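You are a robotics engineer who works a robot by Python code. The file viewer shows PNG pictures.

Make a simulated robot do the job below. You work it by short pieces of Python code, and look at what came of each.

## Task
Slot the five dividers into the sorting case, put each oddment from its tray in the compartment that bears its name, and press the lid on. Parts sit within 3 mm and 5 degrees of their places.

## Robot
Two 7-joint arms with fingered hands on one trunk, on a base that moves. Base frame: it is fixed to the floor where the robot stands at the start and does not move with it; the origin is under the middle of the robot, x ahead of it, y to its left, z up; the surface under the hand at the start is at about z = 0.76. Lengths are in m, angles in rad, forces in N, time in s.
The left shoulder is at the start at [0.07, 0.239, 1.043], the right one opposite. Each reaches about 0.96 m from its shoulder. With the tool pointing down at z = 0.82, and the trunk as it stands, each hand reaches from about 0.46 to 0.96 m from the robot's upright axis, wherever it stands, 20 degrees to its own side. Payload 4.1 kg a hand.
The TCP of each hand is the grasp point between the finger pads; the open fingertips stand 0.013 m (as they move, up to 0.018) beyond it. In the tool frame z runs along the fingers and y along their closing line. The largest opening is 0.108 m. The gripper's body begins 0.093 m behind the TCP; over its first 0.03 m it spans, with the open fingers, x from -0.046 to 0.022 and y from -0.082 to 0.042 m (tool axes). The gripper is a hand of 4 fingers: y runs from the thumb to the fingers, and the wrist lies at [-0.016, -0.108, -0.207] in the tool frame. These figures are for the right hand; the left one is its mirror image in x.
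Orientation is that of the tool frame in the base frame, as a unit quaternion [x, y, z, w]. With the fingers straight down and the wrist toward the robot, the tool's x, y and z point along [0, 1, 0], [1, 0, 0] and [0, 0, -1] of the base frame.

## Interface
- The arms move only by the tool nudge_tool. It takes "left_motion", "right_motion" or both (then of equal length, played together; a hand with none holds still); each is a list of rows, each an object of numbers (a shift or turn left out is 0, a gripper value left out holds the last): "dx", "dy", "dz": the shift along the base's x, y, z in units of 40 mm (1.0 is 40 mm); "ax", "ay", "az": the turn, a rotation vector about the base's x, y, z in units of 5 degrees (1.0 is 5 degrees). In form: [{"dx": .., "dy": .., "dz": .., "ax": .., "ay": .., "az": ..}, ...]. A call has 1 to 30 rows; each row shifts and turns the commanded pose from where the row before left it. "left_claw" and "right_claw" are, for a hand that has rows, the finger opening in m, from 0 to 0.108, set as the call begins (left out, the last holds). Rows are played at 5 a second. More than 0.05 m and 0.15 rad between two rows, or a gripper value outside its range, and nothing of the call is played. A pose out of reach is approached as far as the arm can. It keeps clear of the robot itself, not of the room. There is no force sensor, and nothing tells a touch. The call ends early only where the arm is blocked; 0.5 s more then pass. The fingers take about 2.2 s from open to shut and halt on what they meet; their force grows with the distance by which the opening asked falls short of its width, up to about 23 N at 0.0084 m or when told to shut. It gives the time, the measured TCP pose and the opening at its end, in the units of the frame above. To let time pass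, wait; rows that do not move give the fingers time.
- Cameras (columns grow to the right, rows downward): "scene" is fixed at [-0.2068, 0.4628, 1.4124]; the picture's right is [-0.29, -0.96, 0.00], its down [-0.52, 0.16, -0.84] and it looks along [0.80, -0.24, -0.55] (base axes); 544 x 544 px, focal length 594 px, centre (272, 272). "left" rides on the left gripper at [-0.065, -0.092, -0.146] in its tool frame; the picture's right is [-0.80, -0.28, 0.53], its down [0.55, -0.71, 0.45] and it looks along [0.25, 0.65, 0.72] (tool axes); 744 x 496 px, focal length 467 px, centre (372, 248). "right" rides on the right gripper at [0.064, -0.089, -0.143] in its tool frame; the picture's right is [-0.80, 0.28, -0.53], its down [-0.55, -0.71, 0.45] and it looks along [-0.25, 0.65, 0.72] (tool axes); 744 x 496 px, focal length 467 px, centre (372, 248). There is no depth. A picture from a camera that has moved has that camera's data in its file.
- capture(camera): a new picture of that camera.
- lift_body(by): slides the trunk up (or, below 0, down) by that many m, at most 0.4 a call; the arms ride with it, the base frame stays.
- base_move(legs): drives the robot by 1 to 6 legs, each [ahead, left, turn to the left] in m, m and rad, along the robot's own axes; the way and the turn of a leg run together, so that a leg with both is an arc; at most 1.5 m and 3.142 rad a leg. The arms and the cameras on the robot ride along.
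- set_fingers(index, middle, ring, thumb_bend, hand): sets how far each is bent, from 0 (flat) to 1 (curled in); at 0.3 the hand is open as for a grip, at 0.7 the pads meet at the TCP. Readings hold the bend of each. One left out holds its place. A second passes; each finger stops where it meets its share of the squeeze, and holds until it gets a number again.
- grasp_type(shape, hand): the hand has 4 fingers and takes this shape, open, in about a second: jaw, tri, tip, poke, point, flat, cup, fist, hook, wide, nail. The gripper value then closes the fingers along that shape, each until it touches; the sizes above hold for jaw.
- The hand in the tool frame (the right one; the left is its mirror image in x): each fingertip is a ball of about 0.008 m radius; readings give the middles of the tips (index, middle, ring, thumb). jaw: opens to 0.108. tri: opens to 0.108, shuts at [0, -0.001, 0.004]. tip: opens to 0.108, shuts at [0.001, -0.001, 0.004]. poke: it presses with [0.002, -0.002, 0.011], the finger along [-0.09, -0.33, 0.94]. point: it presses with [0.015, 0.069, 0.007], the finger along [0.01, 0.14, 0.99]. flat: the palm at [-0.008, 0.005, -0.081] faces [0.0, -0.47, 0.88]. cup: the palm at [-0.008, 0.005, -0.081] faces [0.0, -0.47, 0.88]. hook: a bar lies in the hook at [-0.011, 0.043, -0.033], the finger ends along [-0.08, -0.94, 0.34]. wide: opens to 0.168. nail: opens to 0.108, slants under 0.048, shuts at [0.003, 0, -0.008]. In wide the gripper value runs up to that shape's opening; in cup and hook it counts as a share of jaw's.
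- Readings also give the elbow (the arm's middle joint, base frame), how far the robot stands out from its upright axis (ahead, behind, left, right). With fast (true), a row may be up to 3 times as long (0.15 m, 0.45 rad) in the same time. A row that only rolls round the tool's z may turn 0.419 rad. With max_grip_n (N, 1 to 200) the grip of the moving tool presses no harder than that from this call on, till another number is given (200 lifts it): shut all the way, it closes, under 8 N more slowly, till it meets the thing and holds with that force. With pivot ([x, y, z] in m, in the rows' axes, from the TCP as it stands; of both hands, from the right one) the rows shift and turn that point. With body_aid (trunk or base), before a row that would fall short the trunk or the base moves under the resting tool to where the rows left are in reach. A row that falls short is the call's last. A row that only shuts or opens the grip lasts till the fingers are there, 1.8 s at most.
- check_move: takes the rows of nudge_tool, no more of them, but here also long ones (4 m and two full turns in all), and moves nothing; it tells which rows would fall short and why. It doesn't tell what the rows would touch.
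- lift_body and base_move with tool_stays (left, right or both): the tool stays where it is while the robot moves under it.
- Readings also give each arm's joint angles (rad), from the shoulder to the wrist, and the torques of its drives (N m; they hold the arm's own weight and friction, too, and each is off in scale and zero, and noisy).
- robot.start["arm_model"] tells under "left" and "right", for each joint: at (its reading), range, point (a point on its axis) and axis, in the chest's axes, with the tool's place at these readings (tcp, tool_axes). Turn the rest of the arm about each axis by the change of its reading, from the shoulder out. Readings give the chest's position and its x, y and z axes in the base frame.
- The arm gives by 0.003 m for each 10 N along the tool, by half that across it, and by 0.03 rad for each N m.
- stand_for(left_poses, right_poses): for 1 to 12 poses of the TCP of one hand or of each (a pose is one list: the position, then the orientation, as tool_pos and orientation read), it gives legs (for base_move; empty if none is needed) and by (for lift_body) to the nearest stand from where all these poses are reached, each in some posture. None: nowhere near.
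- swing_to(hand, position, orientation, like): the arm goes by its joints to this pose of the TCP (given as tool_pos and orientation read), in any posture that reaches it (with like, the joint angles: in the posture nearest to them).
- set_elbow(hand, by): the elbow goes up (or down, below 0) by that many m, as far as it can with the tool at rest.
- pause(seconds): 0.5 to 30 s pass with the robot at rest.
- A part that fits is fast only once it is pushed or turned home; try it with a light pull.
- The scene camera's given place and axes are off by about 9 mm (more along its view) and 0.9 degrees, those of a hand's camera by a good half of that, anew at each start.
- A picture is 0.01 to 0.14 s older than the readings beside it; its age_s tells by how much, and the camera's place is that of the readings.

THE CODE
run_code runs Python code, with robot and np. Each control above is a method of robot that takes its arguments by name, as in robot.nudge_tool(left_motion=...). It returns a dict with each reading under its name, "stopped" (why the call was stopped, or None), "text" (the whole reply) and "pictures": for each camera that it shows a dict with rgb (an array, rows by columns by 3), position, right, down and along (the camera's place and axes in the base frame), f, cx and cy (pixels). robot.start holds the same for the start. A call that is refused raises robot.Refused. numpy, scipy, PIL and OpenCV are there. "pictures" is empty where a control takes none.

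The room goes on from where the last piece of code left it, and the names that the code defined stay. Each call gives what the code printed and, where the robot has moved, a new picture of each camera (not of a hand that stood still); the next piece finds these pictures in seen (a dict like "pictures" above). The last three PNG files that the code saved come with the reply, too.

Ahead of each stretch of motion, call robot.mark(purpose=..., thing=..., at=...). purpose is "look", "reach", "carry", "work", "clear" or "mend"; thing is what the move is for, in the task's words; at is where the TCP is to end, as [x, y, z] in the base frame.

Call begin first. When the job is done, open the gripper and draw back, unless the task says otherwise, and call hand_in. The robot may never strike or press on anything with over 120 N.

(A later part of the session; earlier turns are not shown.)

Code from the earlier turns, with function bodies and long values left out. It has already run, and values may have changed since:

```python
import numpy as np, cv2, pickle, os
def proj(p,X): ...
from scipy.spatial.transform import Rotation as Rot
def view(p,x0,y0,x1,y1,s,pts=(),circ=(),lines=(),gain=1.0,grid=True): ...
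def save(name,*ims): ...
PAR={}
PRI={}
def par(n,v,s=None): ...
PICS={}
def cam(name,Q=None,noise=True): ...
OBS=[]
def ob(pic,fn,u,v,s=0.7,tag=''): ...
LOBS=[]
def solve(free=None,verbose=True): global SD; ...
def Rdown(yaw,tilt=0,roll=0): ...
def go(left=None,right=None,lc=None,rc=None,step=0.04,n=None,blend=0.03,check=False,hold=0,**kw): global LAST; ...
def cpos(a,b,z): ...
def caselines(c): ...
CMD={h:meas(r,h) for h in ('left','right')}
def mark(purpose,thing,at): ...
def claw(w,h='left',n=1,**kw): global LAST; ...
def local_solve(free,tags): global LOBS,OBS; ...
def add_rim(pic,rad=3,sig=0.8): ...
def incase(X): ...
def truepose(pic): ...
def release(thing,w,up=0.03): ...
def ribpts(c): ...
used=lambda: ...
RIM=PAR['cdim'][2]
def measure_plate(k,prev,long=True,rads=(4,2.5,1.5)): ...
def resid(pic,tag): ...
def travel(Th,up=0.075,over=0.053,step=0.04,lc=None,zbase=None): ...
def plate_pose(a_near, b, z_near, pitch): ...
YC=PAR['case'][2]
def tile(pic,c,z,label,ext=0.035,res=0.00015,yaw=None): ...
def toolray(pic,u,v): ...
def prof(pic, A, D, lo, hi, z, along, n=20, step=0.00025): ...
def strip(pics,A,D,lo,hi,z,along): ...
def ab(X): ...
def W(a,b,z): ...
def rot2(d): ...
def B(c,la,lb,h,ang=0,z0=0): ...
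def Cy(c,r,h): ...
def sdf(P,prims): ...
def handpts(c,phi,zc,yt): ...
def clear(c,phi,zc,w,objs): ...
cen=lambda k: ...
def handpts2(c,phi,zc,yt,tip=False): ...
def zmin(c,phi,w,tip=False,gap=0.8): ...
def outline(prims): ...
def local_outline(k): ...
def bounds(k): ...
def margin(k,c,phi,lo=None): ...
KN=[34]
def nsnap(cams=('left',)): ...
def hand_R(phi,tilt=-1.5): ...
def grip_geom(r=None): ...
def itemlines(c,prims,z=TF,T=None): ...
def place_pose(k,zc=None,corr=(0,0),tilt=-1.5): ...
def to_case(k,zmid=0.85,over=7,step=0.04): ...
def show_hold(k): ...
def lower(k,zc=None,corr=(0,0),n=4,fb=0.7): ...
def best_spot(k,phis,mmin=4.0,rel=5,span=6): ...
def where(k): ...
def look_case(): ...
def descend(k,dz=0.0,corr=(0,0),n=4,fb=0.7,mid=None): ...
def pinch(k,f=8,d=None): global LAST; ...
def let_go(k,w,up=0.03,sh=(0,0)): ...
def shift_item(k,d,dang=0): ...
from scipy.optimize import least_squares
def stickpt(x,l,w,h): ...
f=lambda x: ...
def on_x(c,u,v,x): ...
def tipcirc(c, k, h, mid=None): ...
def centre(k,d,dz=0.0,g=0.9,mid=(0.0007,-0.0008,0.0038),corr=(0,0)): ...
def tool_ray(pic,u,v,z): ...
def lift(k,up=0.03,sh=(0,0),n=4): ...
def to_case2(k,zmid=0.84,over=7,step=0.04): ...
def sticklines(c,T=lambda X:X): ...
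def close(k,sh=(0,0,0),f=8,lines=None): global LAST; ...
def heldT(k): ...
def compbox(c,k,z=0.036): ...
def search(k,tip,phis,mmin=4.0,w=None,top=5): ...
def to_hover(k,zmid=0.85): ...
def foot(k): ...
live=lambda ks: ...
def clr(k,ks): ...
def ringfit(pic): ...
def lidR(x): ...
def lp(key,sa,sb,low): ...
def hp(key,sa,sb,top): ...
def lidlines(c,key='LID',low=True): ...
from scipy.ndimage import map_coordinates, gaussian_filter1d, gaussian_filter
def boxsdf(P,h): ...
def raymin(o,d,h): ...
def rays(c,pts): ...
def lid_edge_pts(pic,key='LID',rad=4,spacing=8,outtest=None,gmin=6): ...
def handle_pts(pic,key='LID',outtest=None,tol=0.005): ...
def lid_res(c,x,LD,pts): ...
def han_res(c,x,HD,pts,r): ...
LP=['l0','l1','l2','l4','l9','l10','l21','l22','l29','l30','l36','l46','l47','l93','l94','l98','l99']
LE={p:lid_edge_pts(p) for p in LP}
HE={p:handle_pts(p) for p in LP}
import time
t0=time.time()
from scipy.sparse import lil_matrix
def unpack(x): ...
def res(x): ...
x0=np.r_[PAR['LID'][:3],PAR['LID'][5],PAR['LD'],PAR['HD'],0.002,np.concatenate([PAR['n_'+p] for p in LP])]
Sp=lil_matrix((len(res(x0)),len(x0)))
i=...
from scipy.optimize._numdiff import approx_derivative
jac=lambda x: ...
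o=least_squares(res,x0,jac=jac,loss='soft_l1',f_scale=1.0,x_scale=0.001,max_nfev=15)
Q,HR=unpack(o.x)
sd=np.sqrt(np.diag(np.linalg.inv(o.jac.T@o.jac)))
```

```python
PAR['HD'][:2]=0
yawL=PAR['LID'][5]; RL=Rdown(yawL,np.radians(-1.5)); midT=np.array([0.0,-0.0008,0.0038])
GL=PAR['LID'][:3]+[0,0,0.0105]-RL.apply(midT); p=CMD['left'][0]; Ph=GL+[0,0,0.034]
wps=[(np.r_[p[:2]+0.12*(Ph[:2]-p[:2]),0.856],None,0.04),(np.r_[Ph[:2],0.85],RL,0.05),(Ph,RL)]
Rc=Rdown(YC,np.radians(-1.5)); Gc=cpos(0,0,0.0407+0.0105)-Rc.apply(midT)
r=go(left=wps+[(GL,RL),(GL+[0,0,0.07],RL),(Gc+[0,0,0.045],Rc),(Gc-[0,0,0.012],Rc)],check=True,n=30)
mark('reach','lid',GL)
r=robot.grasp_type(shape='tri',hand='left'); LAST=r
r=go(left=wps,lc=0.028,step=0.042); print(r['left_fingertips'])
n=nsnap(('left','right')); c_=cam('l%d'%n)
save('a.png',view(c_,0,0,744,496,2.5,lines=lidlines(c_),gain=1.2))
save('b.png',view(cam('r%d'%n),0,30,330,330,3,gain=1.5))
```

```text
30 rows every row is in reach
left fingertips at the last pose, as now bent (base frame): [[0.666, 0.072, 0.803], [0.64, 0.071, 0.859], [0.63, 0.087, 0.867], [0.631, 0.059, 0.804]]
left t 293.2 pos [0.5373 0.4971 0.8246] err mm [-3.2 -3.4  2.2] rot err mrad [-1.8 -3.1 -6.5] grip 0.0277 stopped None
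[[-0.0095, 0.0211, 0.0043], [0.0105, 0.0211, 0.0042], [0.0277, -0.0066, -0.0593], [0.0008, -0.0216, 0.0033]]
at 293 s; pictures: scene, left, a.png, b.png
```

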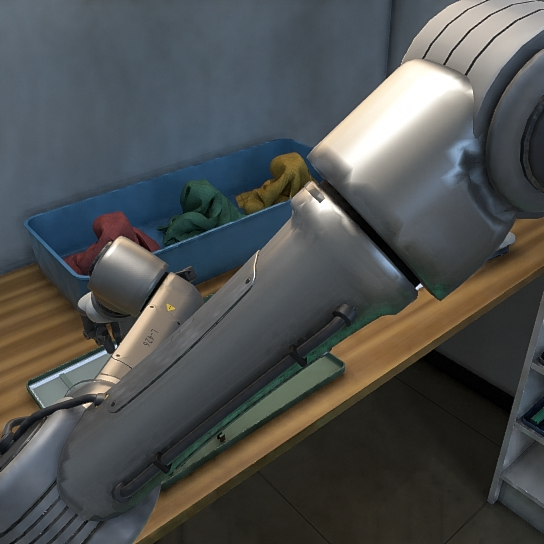

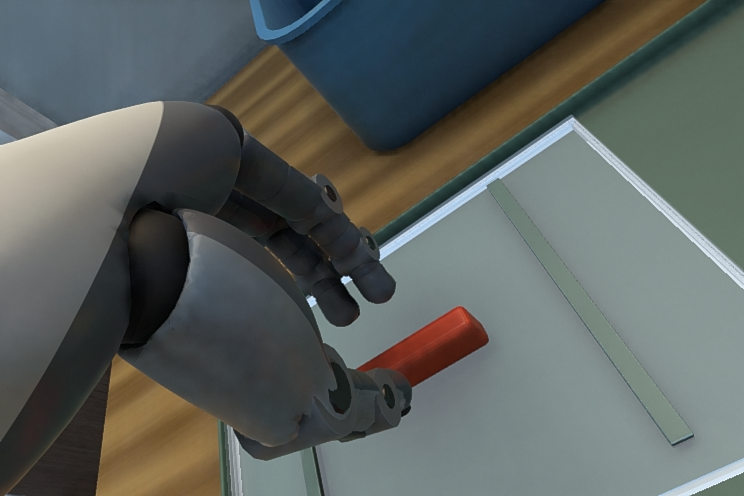

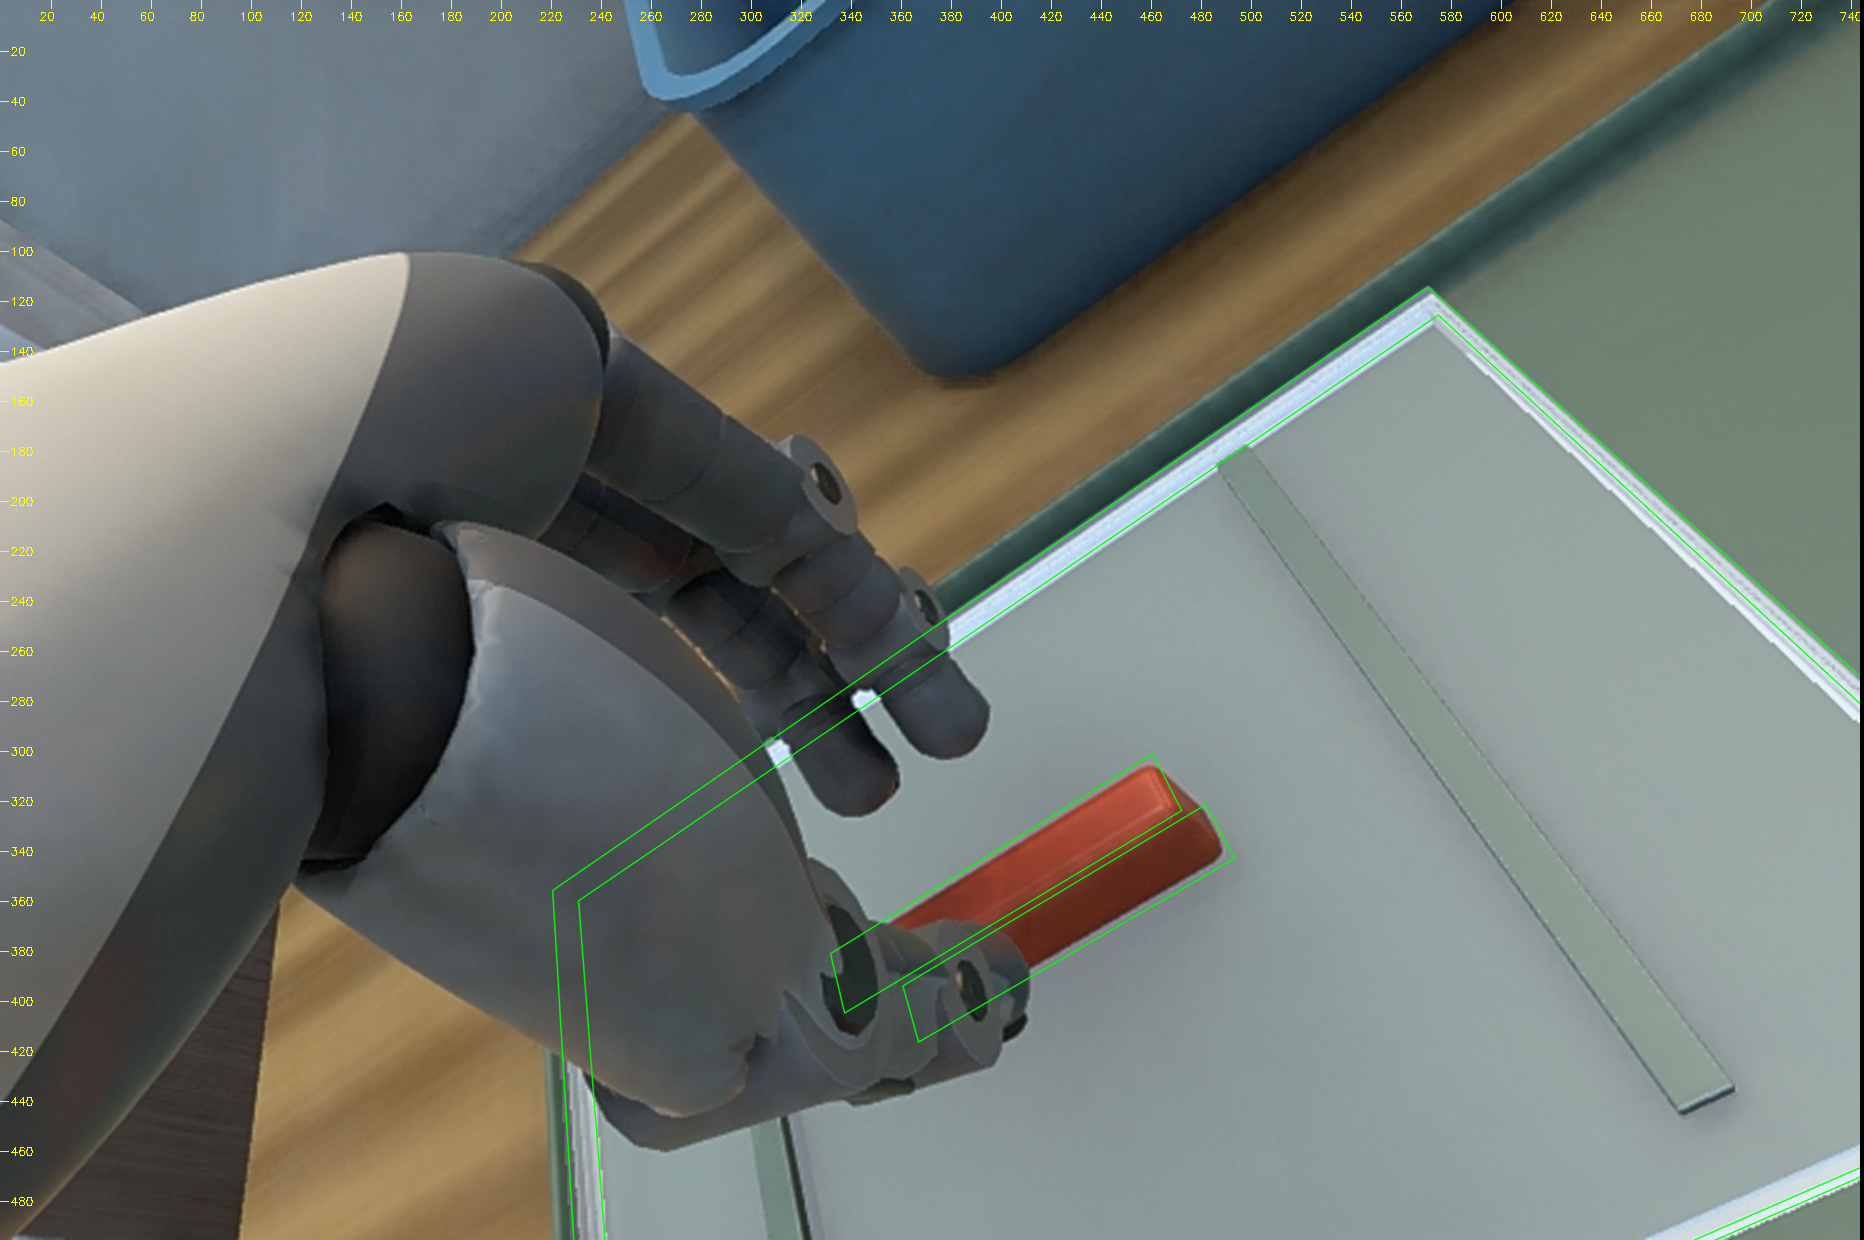

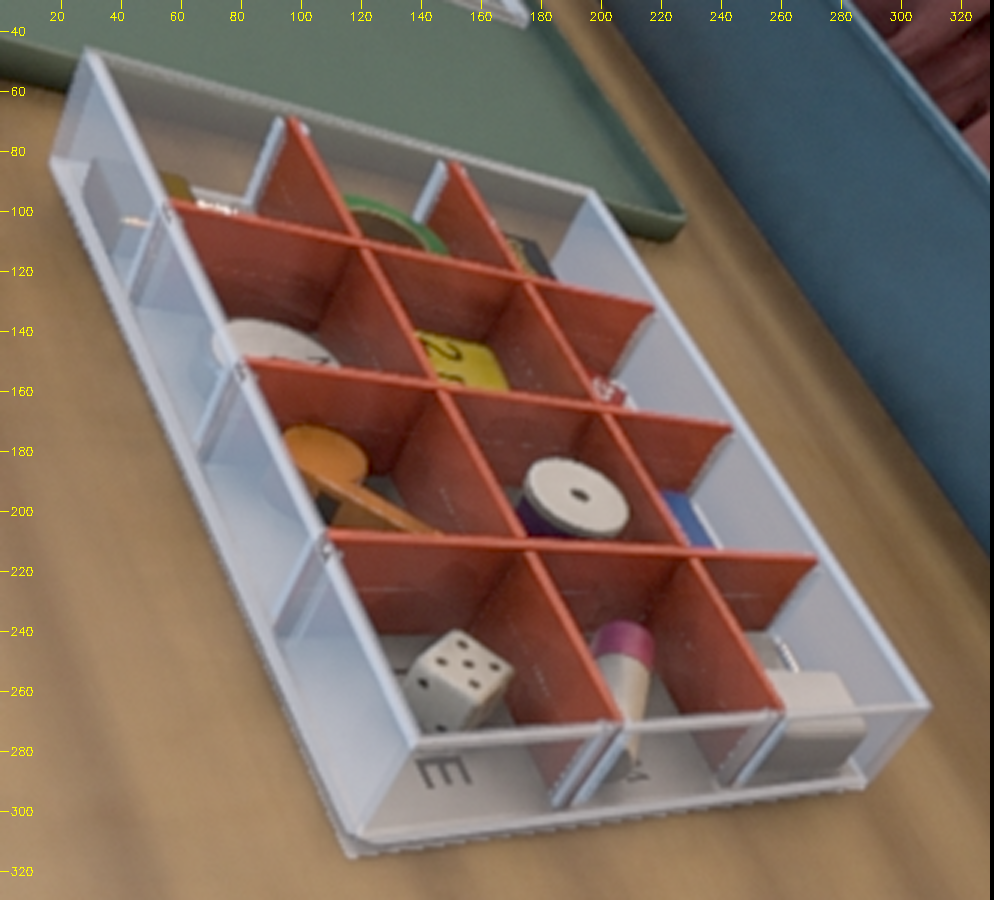

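```python
def fit_lid(pics,key,x0,rad=(5,2.5),outtest=None,houttest=None,prior=(0.01,0.01,0.01,0.1,0.1,0.1),verbose=True):
    PAR[key]=np.array(x0,float); PRI[key]=(PAR[key].copy(),np.array(prior))
    for rd in rad:
        E={p:lid_edge_pts(p,key,rd,spacing=6,outtest=outtest) for p in pics}; H={p:handle_pts(p,key,houttest) for p in pics}; C={p:cam(p) for p in pics}
        for p in pics:
            if len(H[p]): H[p]=H[p][abs(han_res(C[p],PAR[key],PAR['HD'],H[p],HR))<rd+1]
        def f(x):
            out=[(x-x0)/np.array(prior)]
            for p in pics:
                if len(E[p]): out.append(lid_res(C[p],x,PAR['LD'],E[p])/0.5)
                if len(H[p]): out.append(han_res(C[p],x,PAR['HD'],H[p],HR)/0.5)
            return np.concatenate(out)
        o=least_squares(f,PAR[key],jac=lambda x:approx_derivative(f,x,method='3-point',abs_step=2e-5),loss='cauchy',f_scale=1.0,x_scale=[.001]*3+[.005]*3,max_nfev=25); PAR[key]=o.x
    if verbose: print(key,{p:(len(E[p]),len(H[p])) for p in pics},'med res',(np.median(abs(o.fun[6:]))*0.5).round(2),'sd',(np.sqrt(np.diag(np.linalg.inv(o.jac.T@o.jac)))*1000).round(2))
    return E,H
def lid_in_tool(pic,key):
    p,R=truepose(pic); x=PAR[key]; return R.inv().apply(x[:3]-p),R.inv()*lidR(x)
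pic='l%d'%KN[0]; fit_lid([pic],'L1',PAR['LID']); print(PAR['L1'],PAR['LID'])
t,Rr=lid_in_tool(pic,'L1'); print(t*1000,(Rr*(RL.inv()*lidR(PAR['LID'])).inv()).as_rotvec()*1000)
tw=RL.inv().apply(PAR['LID'][:3]-GL); print('want',tw*1000)
pt,Rt=truepose(pic); dR=(lidR(PAR['L1'])*(RL.inv()*lidR(PAR['LID'])).inv())*Rt.inv(); dP=(PAR['L1'][:3]-(dR*Rt).apply(tw))-pt
print('move',dP*1000,dR.as_rotvec()*1000)
```

```text
L1 {'l110': (73, 72)} med res 0.07 sd [0.09 0.06 0.14 1.12 1.4  1.19]
[ 0.5399  0.5006  0.7744  0.0025 -0.0014  0.4089] [0.5399 0.5002 0.7741 0.     0.     0.4096]
[ 2.4695  2.0376 51.2258] [ 0.2067  5.63   -6.0491]
want [-0.     -1.0749 14.2964]
move [  2.914    3.7269 -36.8358] [4.9346 2.3468 6.2027]
at 293 s; pictures: none, as the robot has not moved
```

```python
p,R=CMD['left']; T=(p+dP*[0.92,0.92,1]+[0,0,0.0006],Rot.from_rotvec(0.7*dR.as_rotvec())*R)
r=go(left=[(T[0]+[0,0,0.015],T[1],0.01),T],n=6); print(r['left_joint torques'])
n=nsnap(); pic='l%d'%n; fit_lid([pic],'L2',PAR['LID']); t,Rr=lid_in_tool(pic,'L2'); print('lid in tool',t*1000,'want',tw*1000,(Rr*(RL.inv()*lidR(PAR['LID'])).inv()).as_rotvec()*1000)
if np.abs(t-tw)[:2].max()<0.002 and abs(t-tw)[2]<0.003:
    r=claw(0.0,max_grip_n=20); print(r['left_joint torques'])
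    n=nsnap(); pic='l%d'%n; fit_lid([pic],'L3',PAR['LID']); t,Rr=lid_in_tool(pic,'L3'); print('lid in tool',t*1000,(Rr*(RL.inv()*lidR(PAR['LID'])).inv()).as_rotvec()*1000,PAR['L3'])
save('a.png',view(cam(pic),200,50,744,496,3,lines=lidlines(cam(pic),'L3' if 'L3' in PAR else 'L2'),gain=1.2))
```

```text
left t 294.6 pos [0.5406 0.5018 0.7884] err mm [-2.6 -2.1  2.2] rot err mrad [ 2.3 -0.2 -2.5] grip 0.0277 stopped None
[8.26, 21.71, 10.51, 8.31, -0.58, 0.38, 0.54]
L2 {'l111': (73, 68)} med res 0.04 sd [0.07 0.05 0.1  0.8  1.07 1.19]
lid in tool [ 0.0531 -1.1306 13.9807] want [-0.     -1.0749 14.2964] [ 4.2981 -3.4575  3.0071]
left t 295.9 pos [0.5404 0.5013 0.7881] err mm [-2.8 -2.6  1.9] rot err mrad [ 2.9 -3.  -2.5] grip 0.0087 stopped None
[[-0.0098, 0.0108, 0.0042], [0.0098, 0.0107, 0.0035], [0.0269, -0.0071, -0.0591], [0.0, -0.0149, 0.0023]]
[7.85, 22.23, 10.9, 7.66, -0.69, 0.49, 0.51]
L3 {'l112': (74, 50)} med res 0.06 sd [0.08 0.05 0.1  0.79 1.13 1.4 ]
lid in tool [ 0.4677 -1.6178 13.8571] [ 5.4879 -3.4821  4.6602] [0.5387 0.5006 0.7746 0.0008 0.0029 0.4067]
at 296 s; pictures: scene, left, a.png
```

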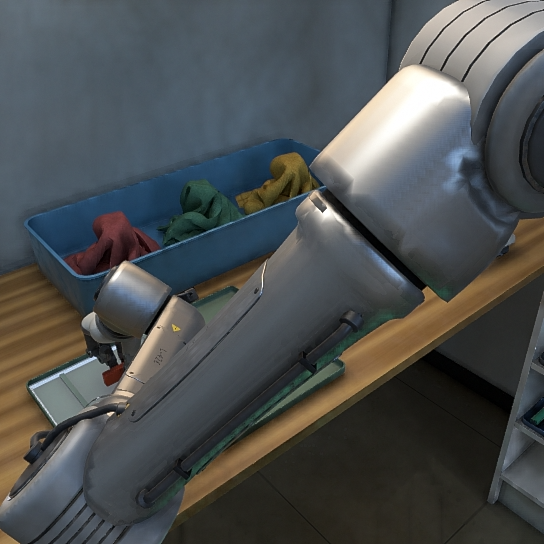

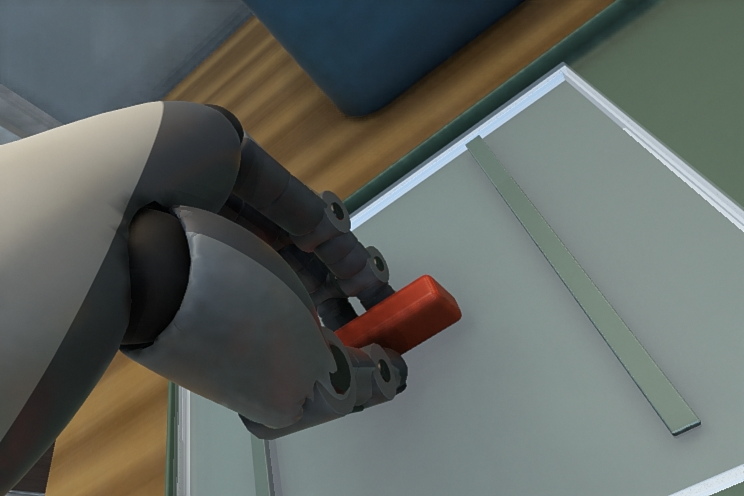

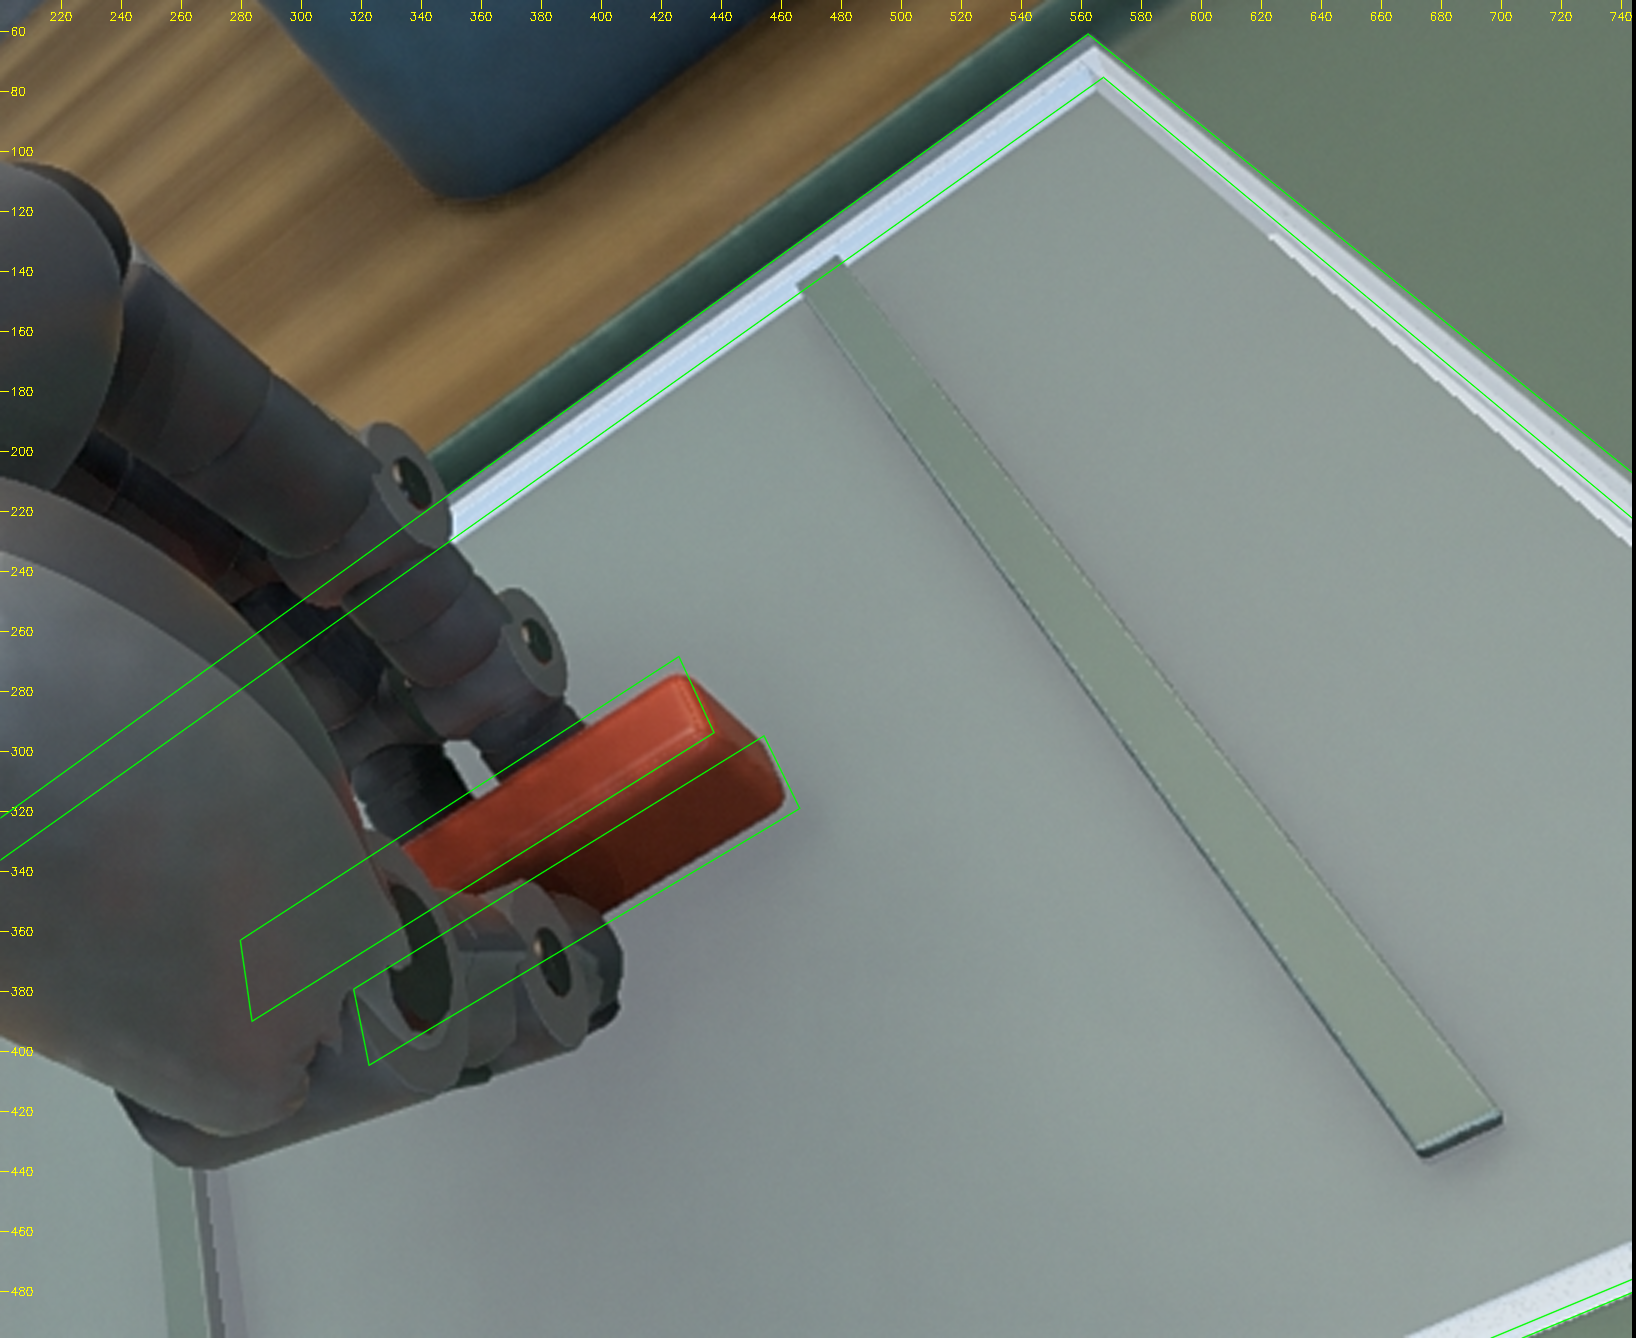

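```python
mark('carry','lid',Gc); p,R=CMD['left']
r=go(left=[(p+[0,0,0.058],R)],n=7); print(r['left_fingertips'],r['left_joint torques'])
n=nsnap(('left','right')); pic='l%d'%n
def lid_guess(pic,t,Rr):
    p,R=truepose(pic); Rw=R*Rr; m=Rw.as_matrix(); yaw=np.arctan2(m[1,0]-m[0,1],m[0,0]+m[1,1]); rv=(Rot.from_euler('z',-yaw)*Rw).as_rotvec(); return np.r_[p+R.apply(t),rv[:2],yaw+rv[2]]
anyout=lambda oc:True
E,H=fit_lid([pic],'L4',lid_guess(pic,t,Rr),rad=(9,4,2.5),outtest=anyout,houttest=lambda oc:oc[1]>85); t4,R4=lid_in_tool(pic,'L4'); print(PAR['L4'],t4*1000,(R4*Rr.inv()).as_rotvec()*1000)
save('a.png',view(cam(pic),150,30,744,496,3,lines=lidlines(cam(pic),'L4'),pts=list(E[pic])+list(H[pic]),gain=1.2))
```

```text
left t 297.8 pos [0.541  0.5015 0.8444] err mm [-2.2 -2.4  0.2] rot err mrad [ 1.2 -1.9 -2.5] grip 0.0074 stopped None
[[-0.0083, 0.0101, 0.0037], [0.0096, 0.0112, 0.0027], [0.0274, -0.0049, -0.0708], [-0.0008, -0.0117, 0.0029]] [8.45, 24.82, 12.26, 8.17, -0.73, 0.53, 0.48]
L4 {'l113': (78, 51)} med res 0.04 sd [0.08 0.05 0.09 0.77 1.14 1.12]
[0.5416 0.5009 0.8317 0.0121 0.009  0.4229] [ 0.6243 -0.5571 13.5467] [  5.2388  13.4726 -15.9737]
at 298 s; pictures: scene, left, a.png
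```

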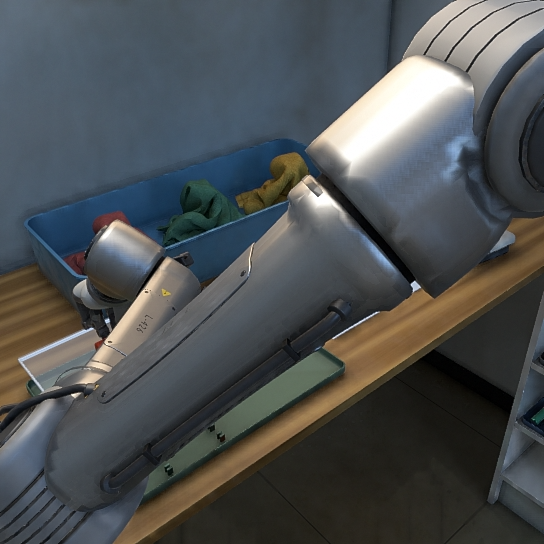

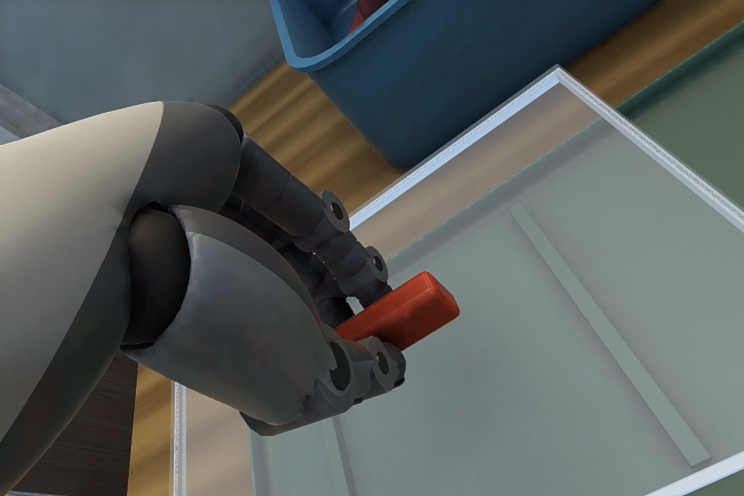

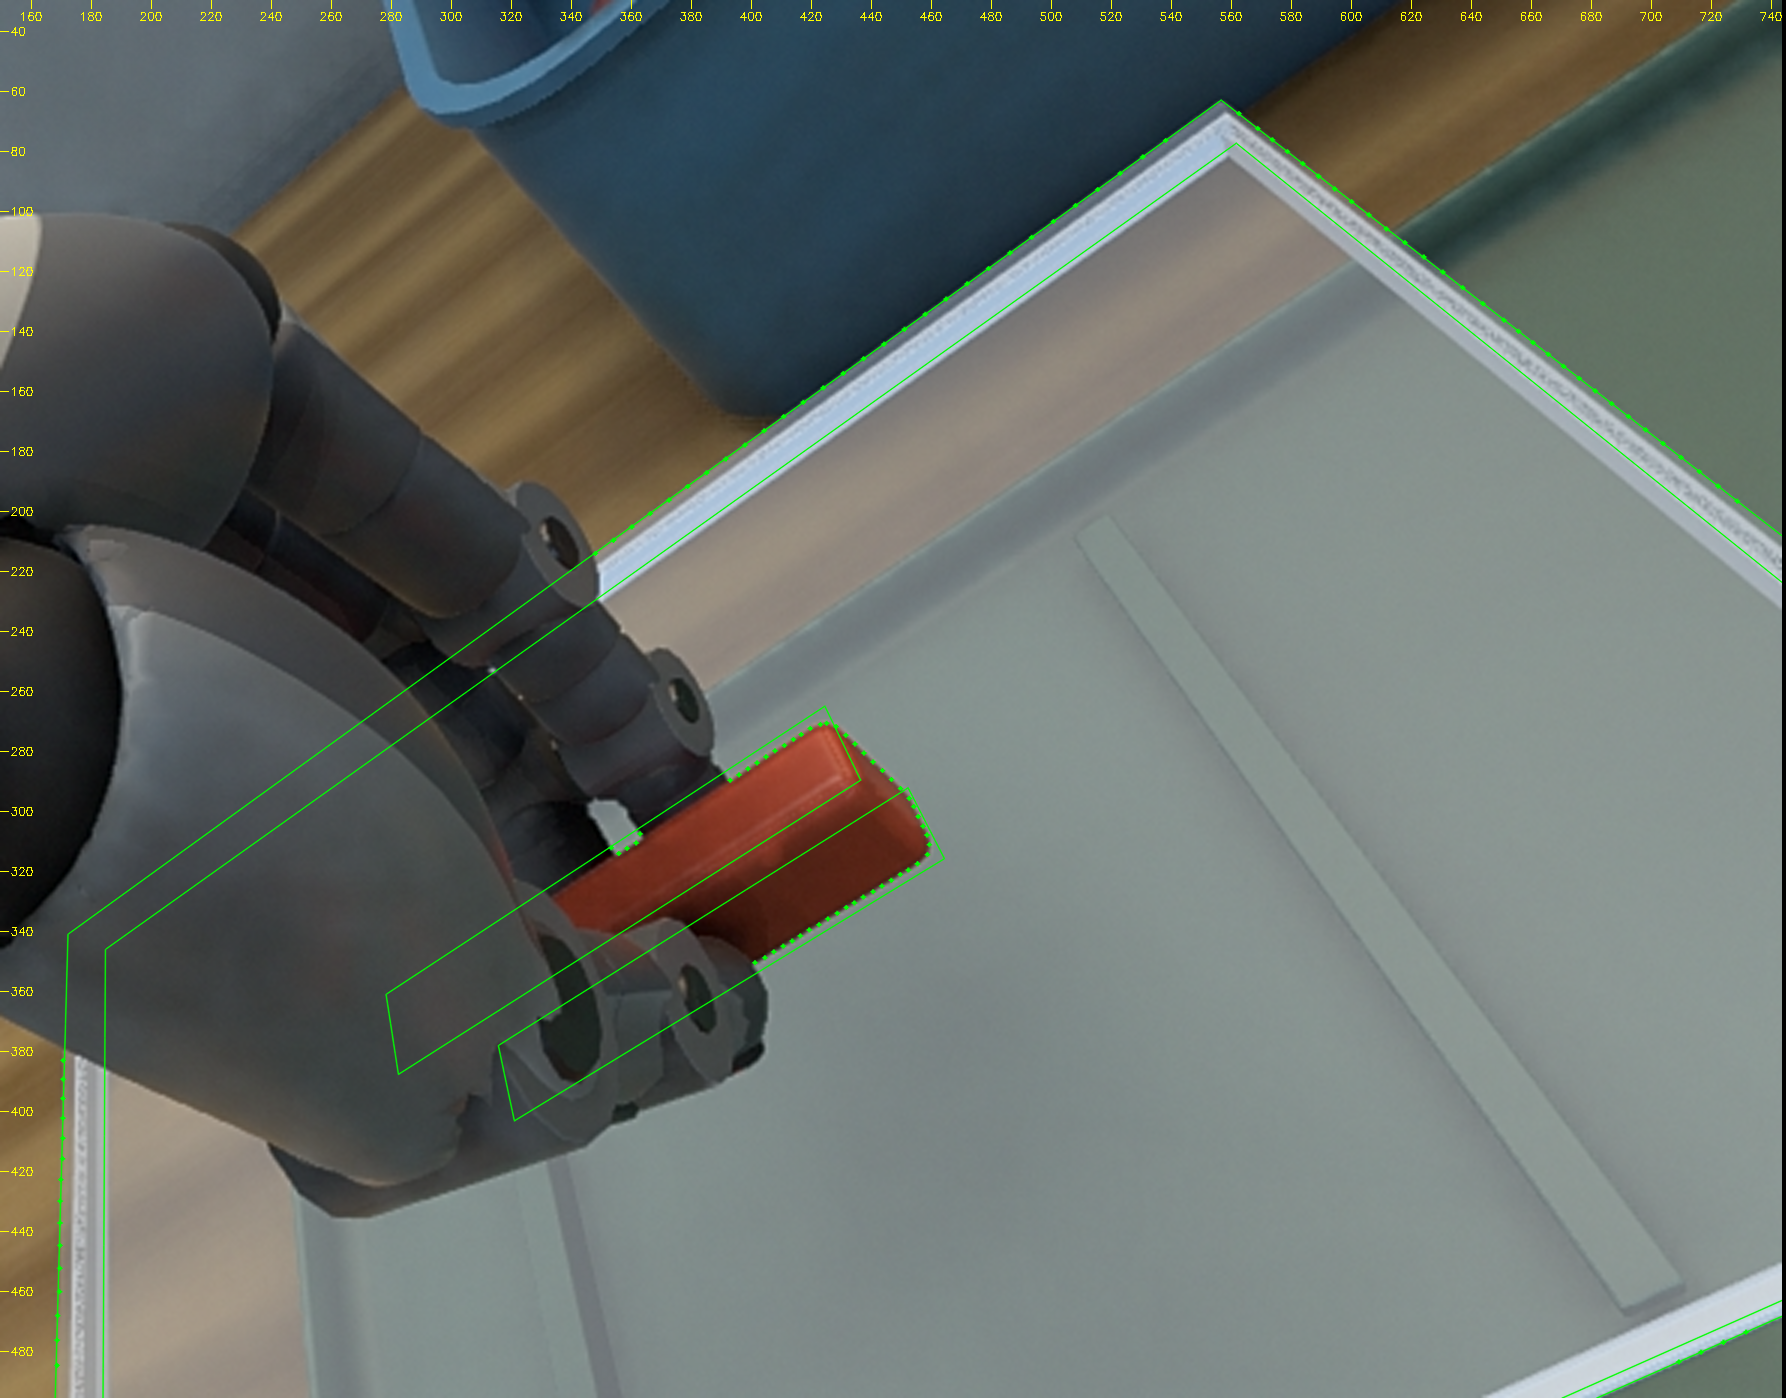

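```python
def tool_for_lid(P,Rl,t,Rr):
    R=Rl*Rr.inv(); return P-R.apply(t),R
Rcase=Rot.from_euler('z',YC)
Pt,Rt=tool_for_lid(cpos(0,0,RIM+0.009+0.014),Rcase,t4,R4); Pt=Pt+[0.002,0.002,-0.0005]; p,R=CMD['left']
r=go(left=[(np.r_[p[:2]+0.15*(Pt[:2]-p[:2]),0.853],None,0.05),(np.r_[Pt[:2]+0.06*(p[:2]-Pt[:2]),0.853],Rt,0.03),(Pt,Rt)],step=0.032); print(r['left_fingertips'],r['left_joint torques'])
n=nsnap(('left','right')); pic='l%d'%n
E,H=fit_lid([pic],'L5',lid_guess(pic,t4,R4),rad=(9,4,2.5),outtest=anyout,houttest=lambda oc:oc[1]>85); t5,R5=lid_in_tool(pic,'L5'); print(PAR['L5'],t5*1000,(R5*R4.inv()).as_rotvec()*1000,'in case',incase(PAR['L5'][:3])*1000)
save('a.png',view(cam(pic),150,30,744,496,3,lines=lidlines(cam(pic),'L5')+caselines(cam(pic)),gain=1.2))
cr=cam('r%d'%n); save('b.png',view(cr,0,0,360,330,4,lines=lidlines(cr,'L5'),gain=1.4))
```

```text
left t 302.5 pos [0.6524 0.0692 0.8374] err mm [-1.4 -0.9  0.6] rot err mrad [-0.9  1.2  0.6] grip 0.0068 stopped None
[[-0.0118, 0.0098, 0.0051], [0.0083, 0.0111, 0.0038], [0.0274, -0.0049, -0.0708], [-0.0008, -0.0117, 0.0029]] [18.96, 2.41, 8.07, 9.92, -0.98, 0.32, 0.54]
L5 {'l114': (72, 53)} med res 0.12 sd [0.09 0.05 0.1  0.82 1.22 1.97]
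[ 0.6521  0.0678  0.8243 -0.0093  0.0304  0.3596] [ 0.0849 -0.8059 13.8124] [ 29.7207 -10.4046  41.7022] in case [ 0.255  -0.96   61.2209]
at 302 s; pictures: scene, left, a.png, b.png
```

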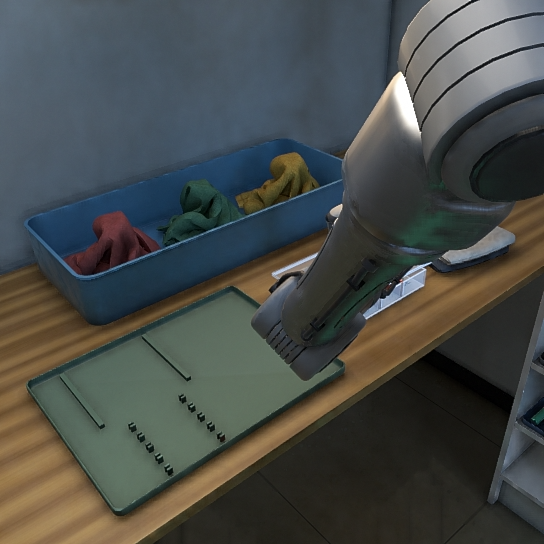

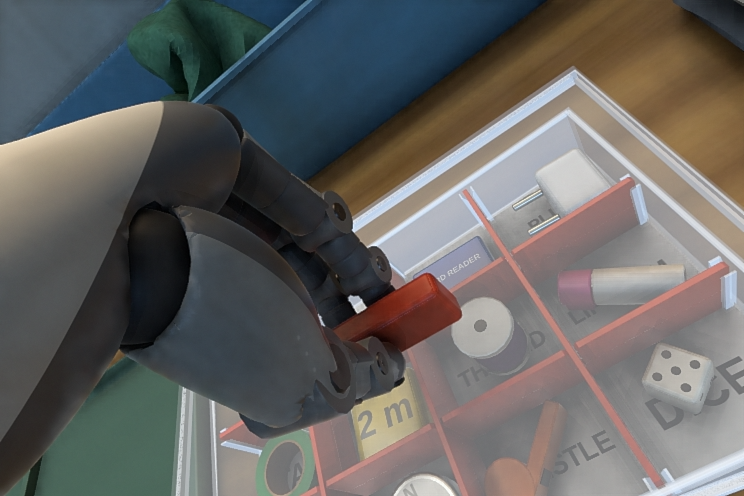

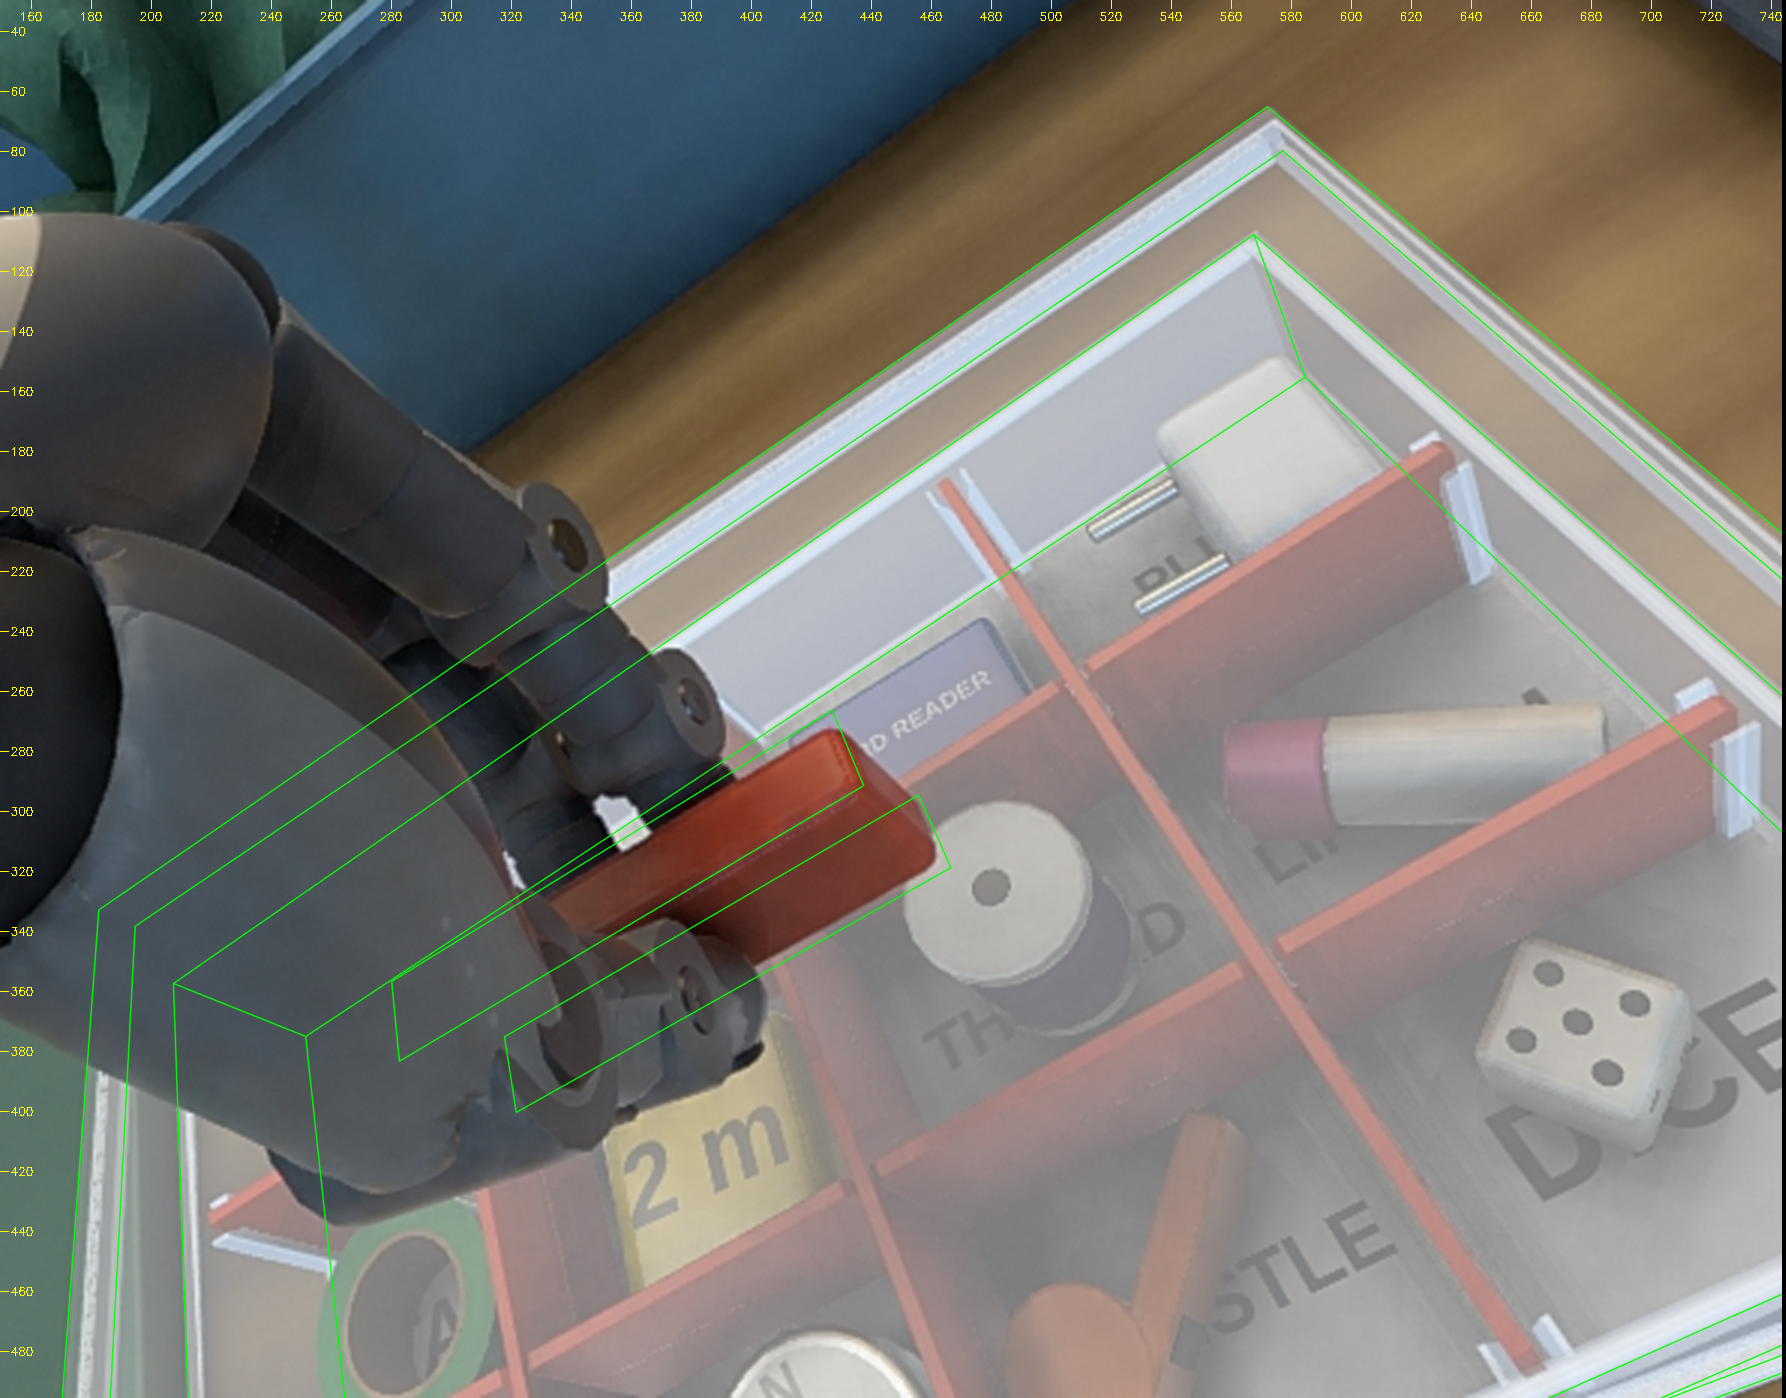

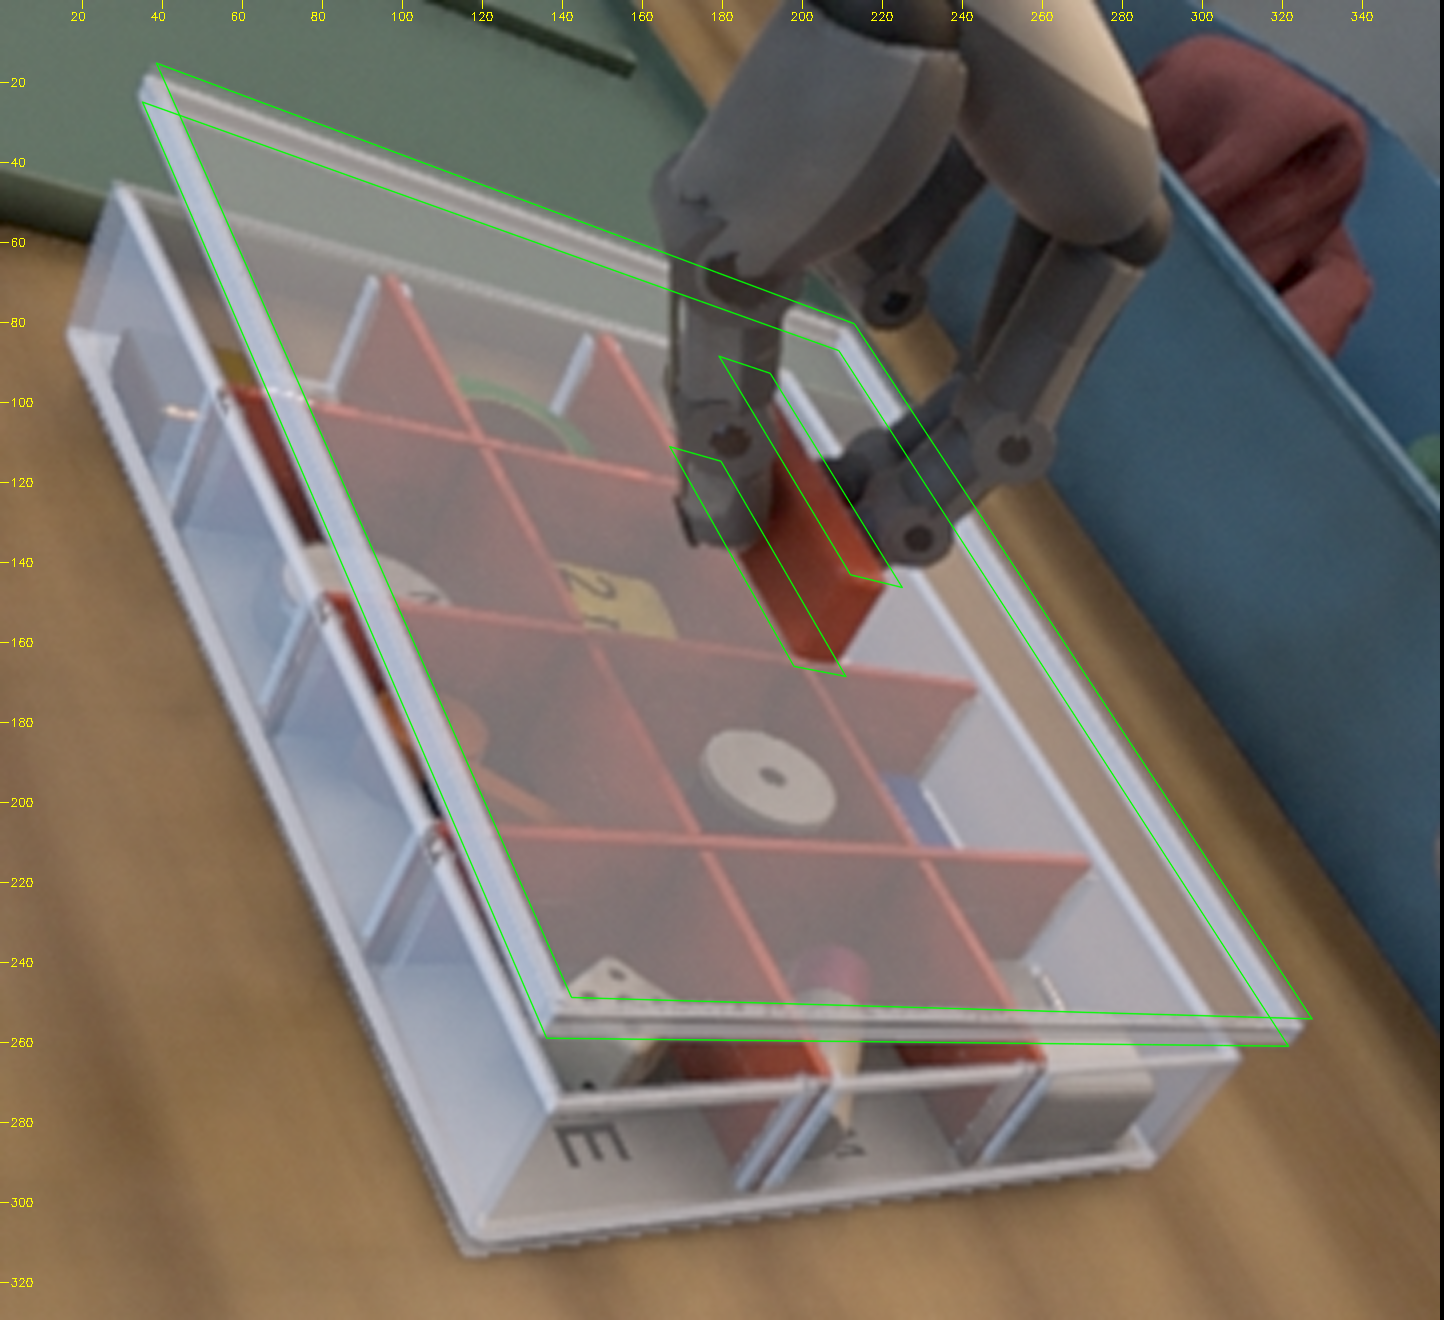

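```python
def register(pic,rad=3):
    for rd in (rad,2):
        add_rim(pic,rd); local_solve(['n_'+pic],['rim'+pic])
    print('reg',pic,(PAR['n_'+pic]*1000).round(1),[len(o[3]) for o in LOBS if o[5]=='rim'+pic])
def lid_report(key):
    x=PAR[key]; print('lid centre',(incase(x[:3])*1000).round(1),'tilt mrad',(x[3:5]*1000).round(1),'yaw mrad',round((x[5]-YC)*1000,1))
    for s in [(1,1),(1,-1),(-1,-1),(-1,1)]:
        q=incase(lp(key,*s,1)(PAR))*1000; print('  corner',s,'off',(q[:2]-np.array(s)*PAR['LD'][:2]*500).round(1),'bottom over rim',round(q[2]-RIM*1000,1))
register(pic); fit_lid([pic],'L5',lid_guess(pic,t5,R5),rad=(3,2),outtest=anyout,houttest=lambda oc:oc[1]>85); lid_report('L5')
pts=np.vstack([o[3] for o in LOBS if o[5]=='rim'+pic])
save('a.png',view(cam(pic),150,30,744,496,3,pts=list(pts),gain=1.0))
```

```text
reg l114 [-0.4  0.1  0.5  0.2 -0.3 -0.5] [25, 13, 33]
L5 {'l114': (72, 53)} med res 0.12 sd [0.09 0.06 0.1  0.82 1.21 2.07]
lid centre [ 0.7 -0.5 61.1] tilt mrad [-9.6 30. ] yaw mrad -42.4
  corner (1, 1) off [ 5.6 -4.1] bottom over rim 10.8
  corner (1, -1) off [-5.  -3.9] bottom over rim 13.3
  corner (-1, -1) off [-4.8  3. ] bottom over rim 18.1
  corner (-1, 1) off [5.9 2.8] bottom over rim 15.7
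at 302 s; pictures: a.png
```

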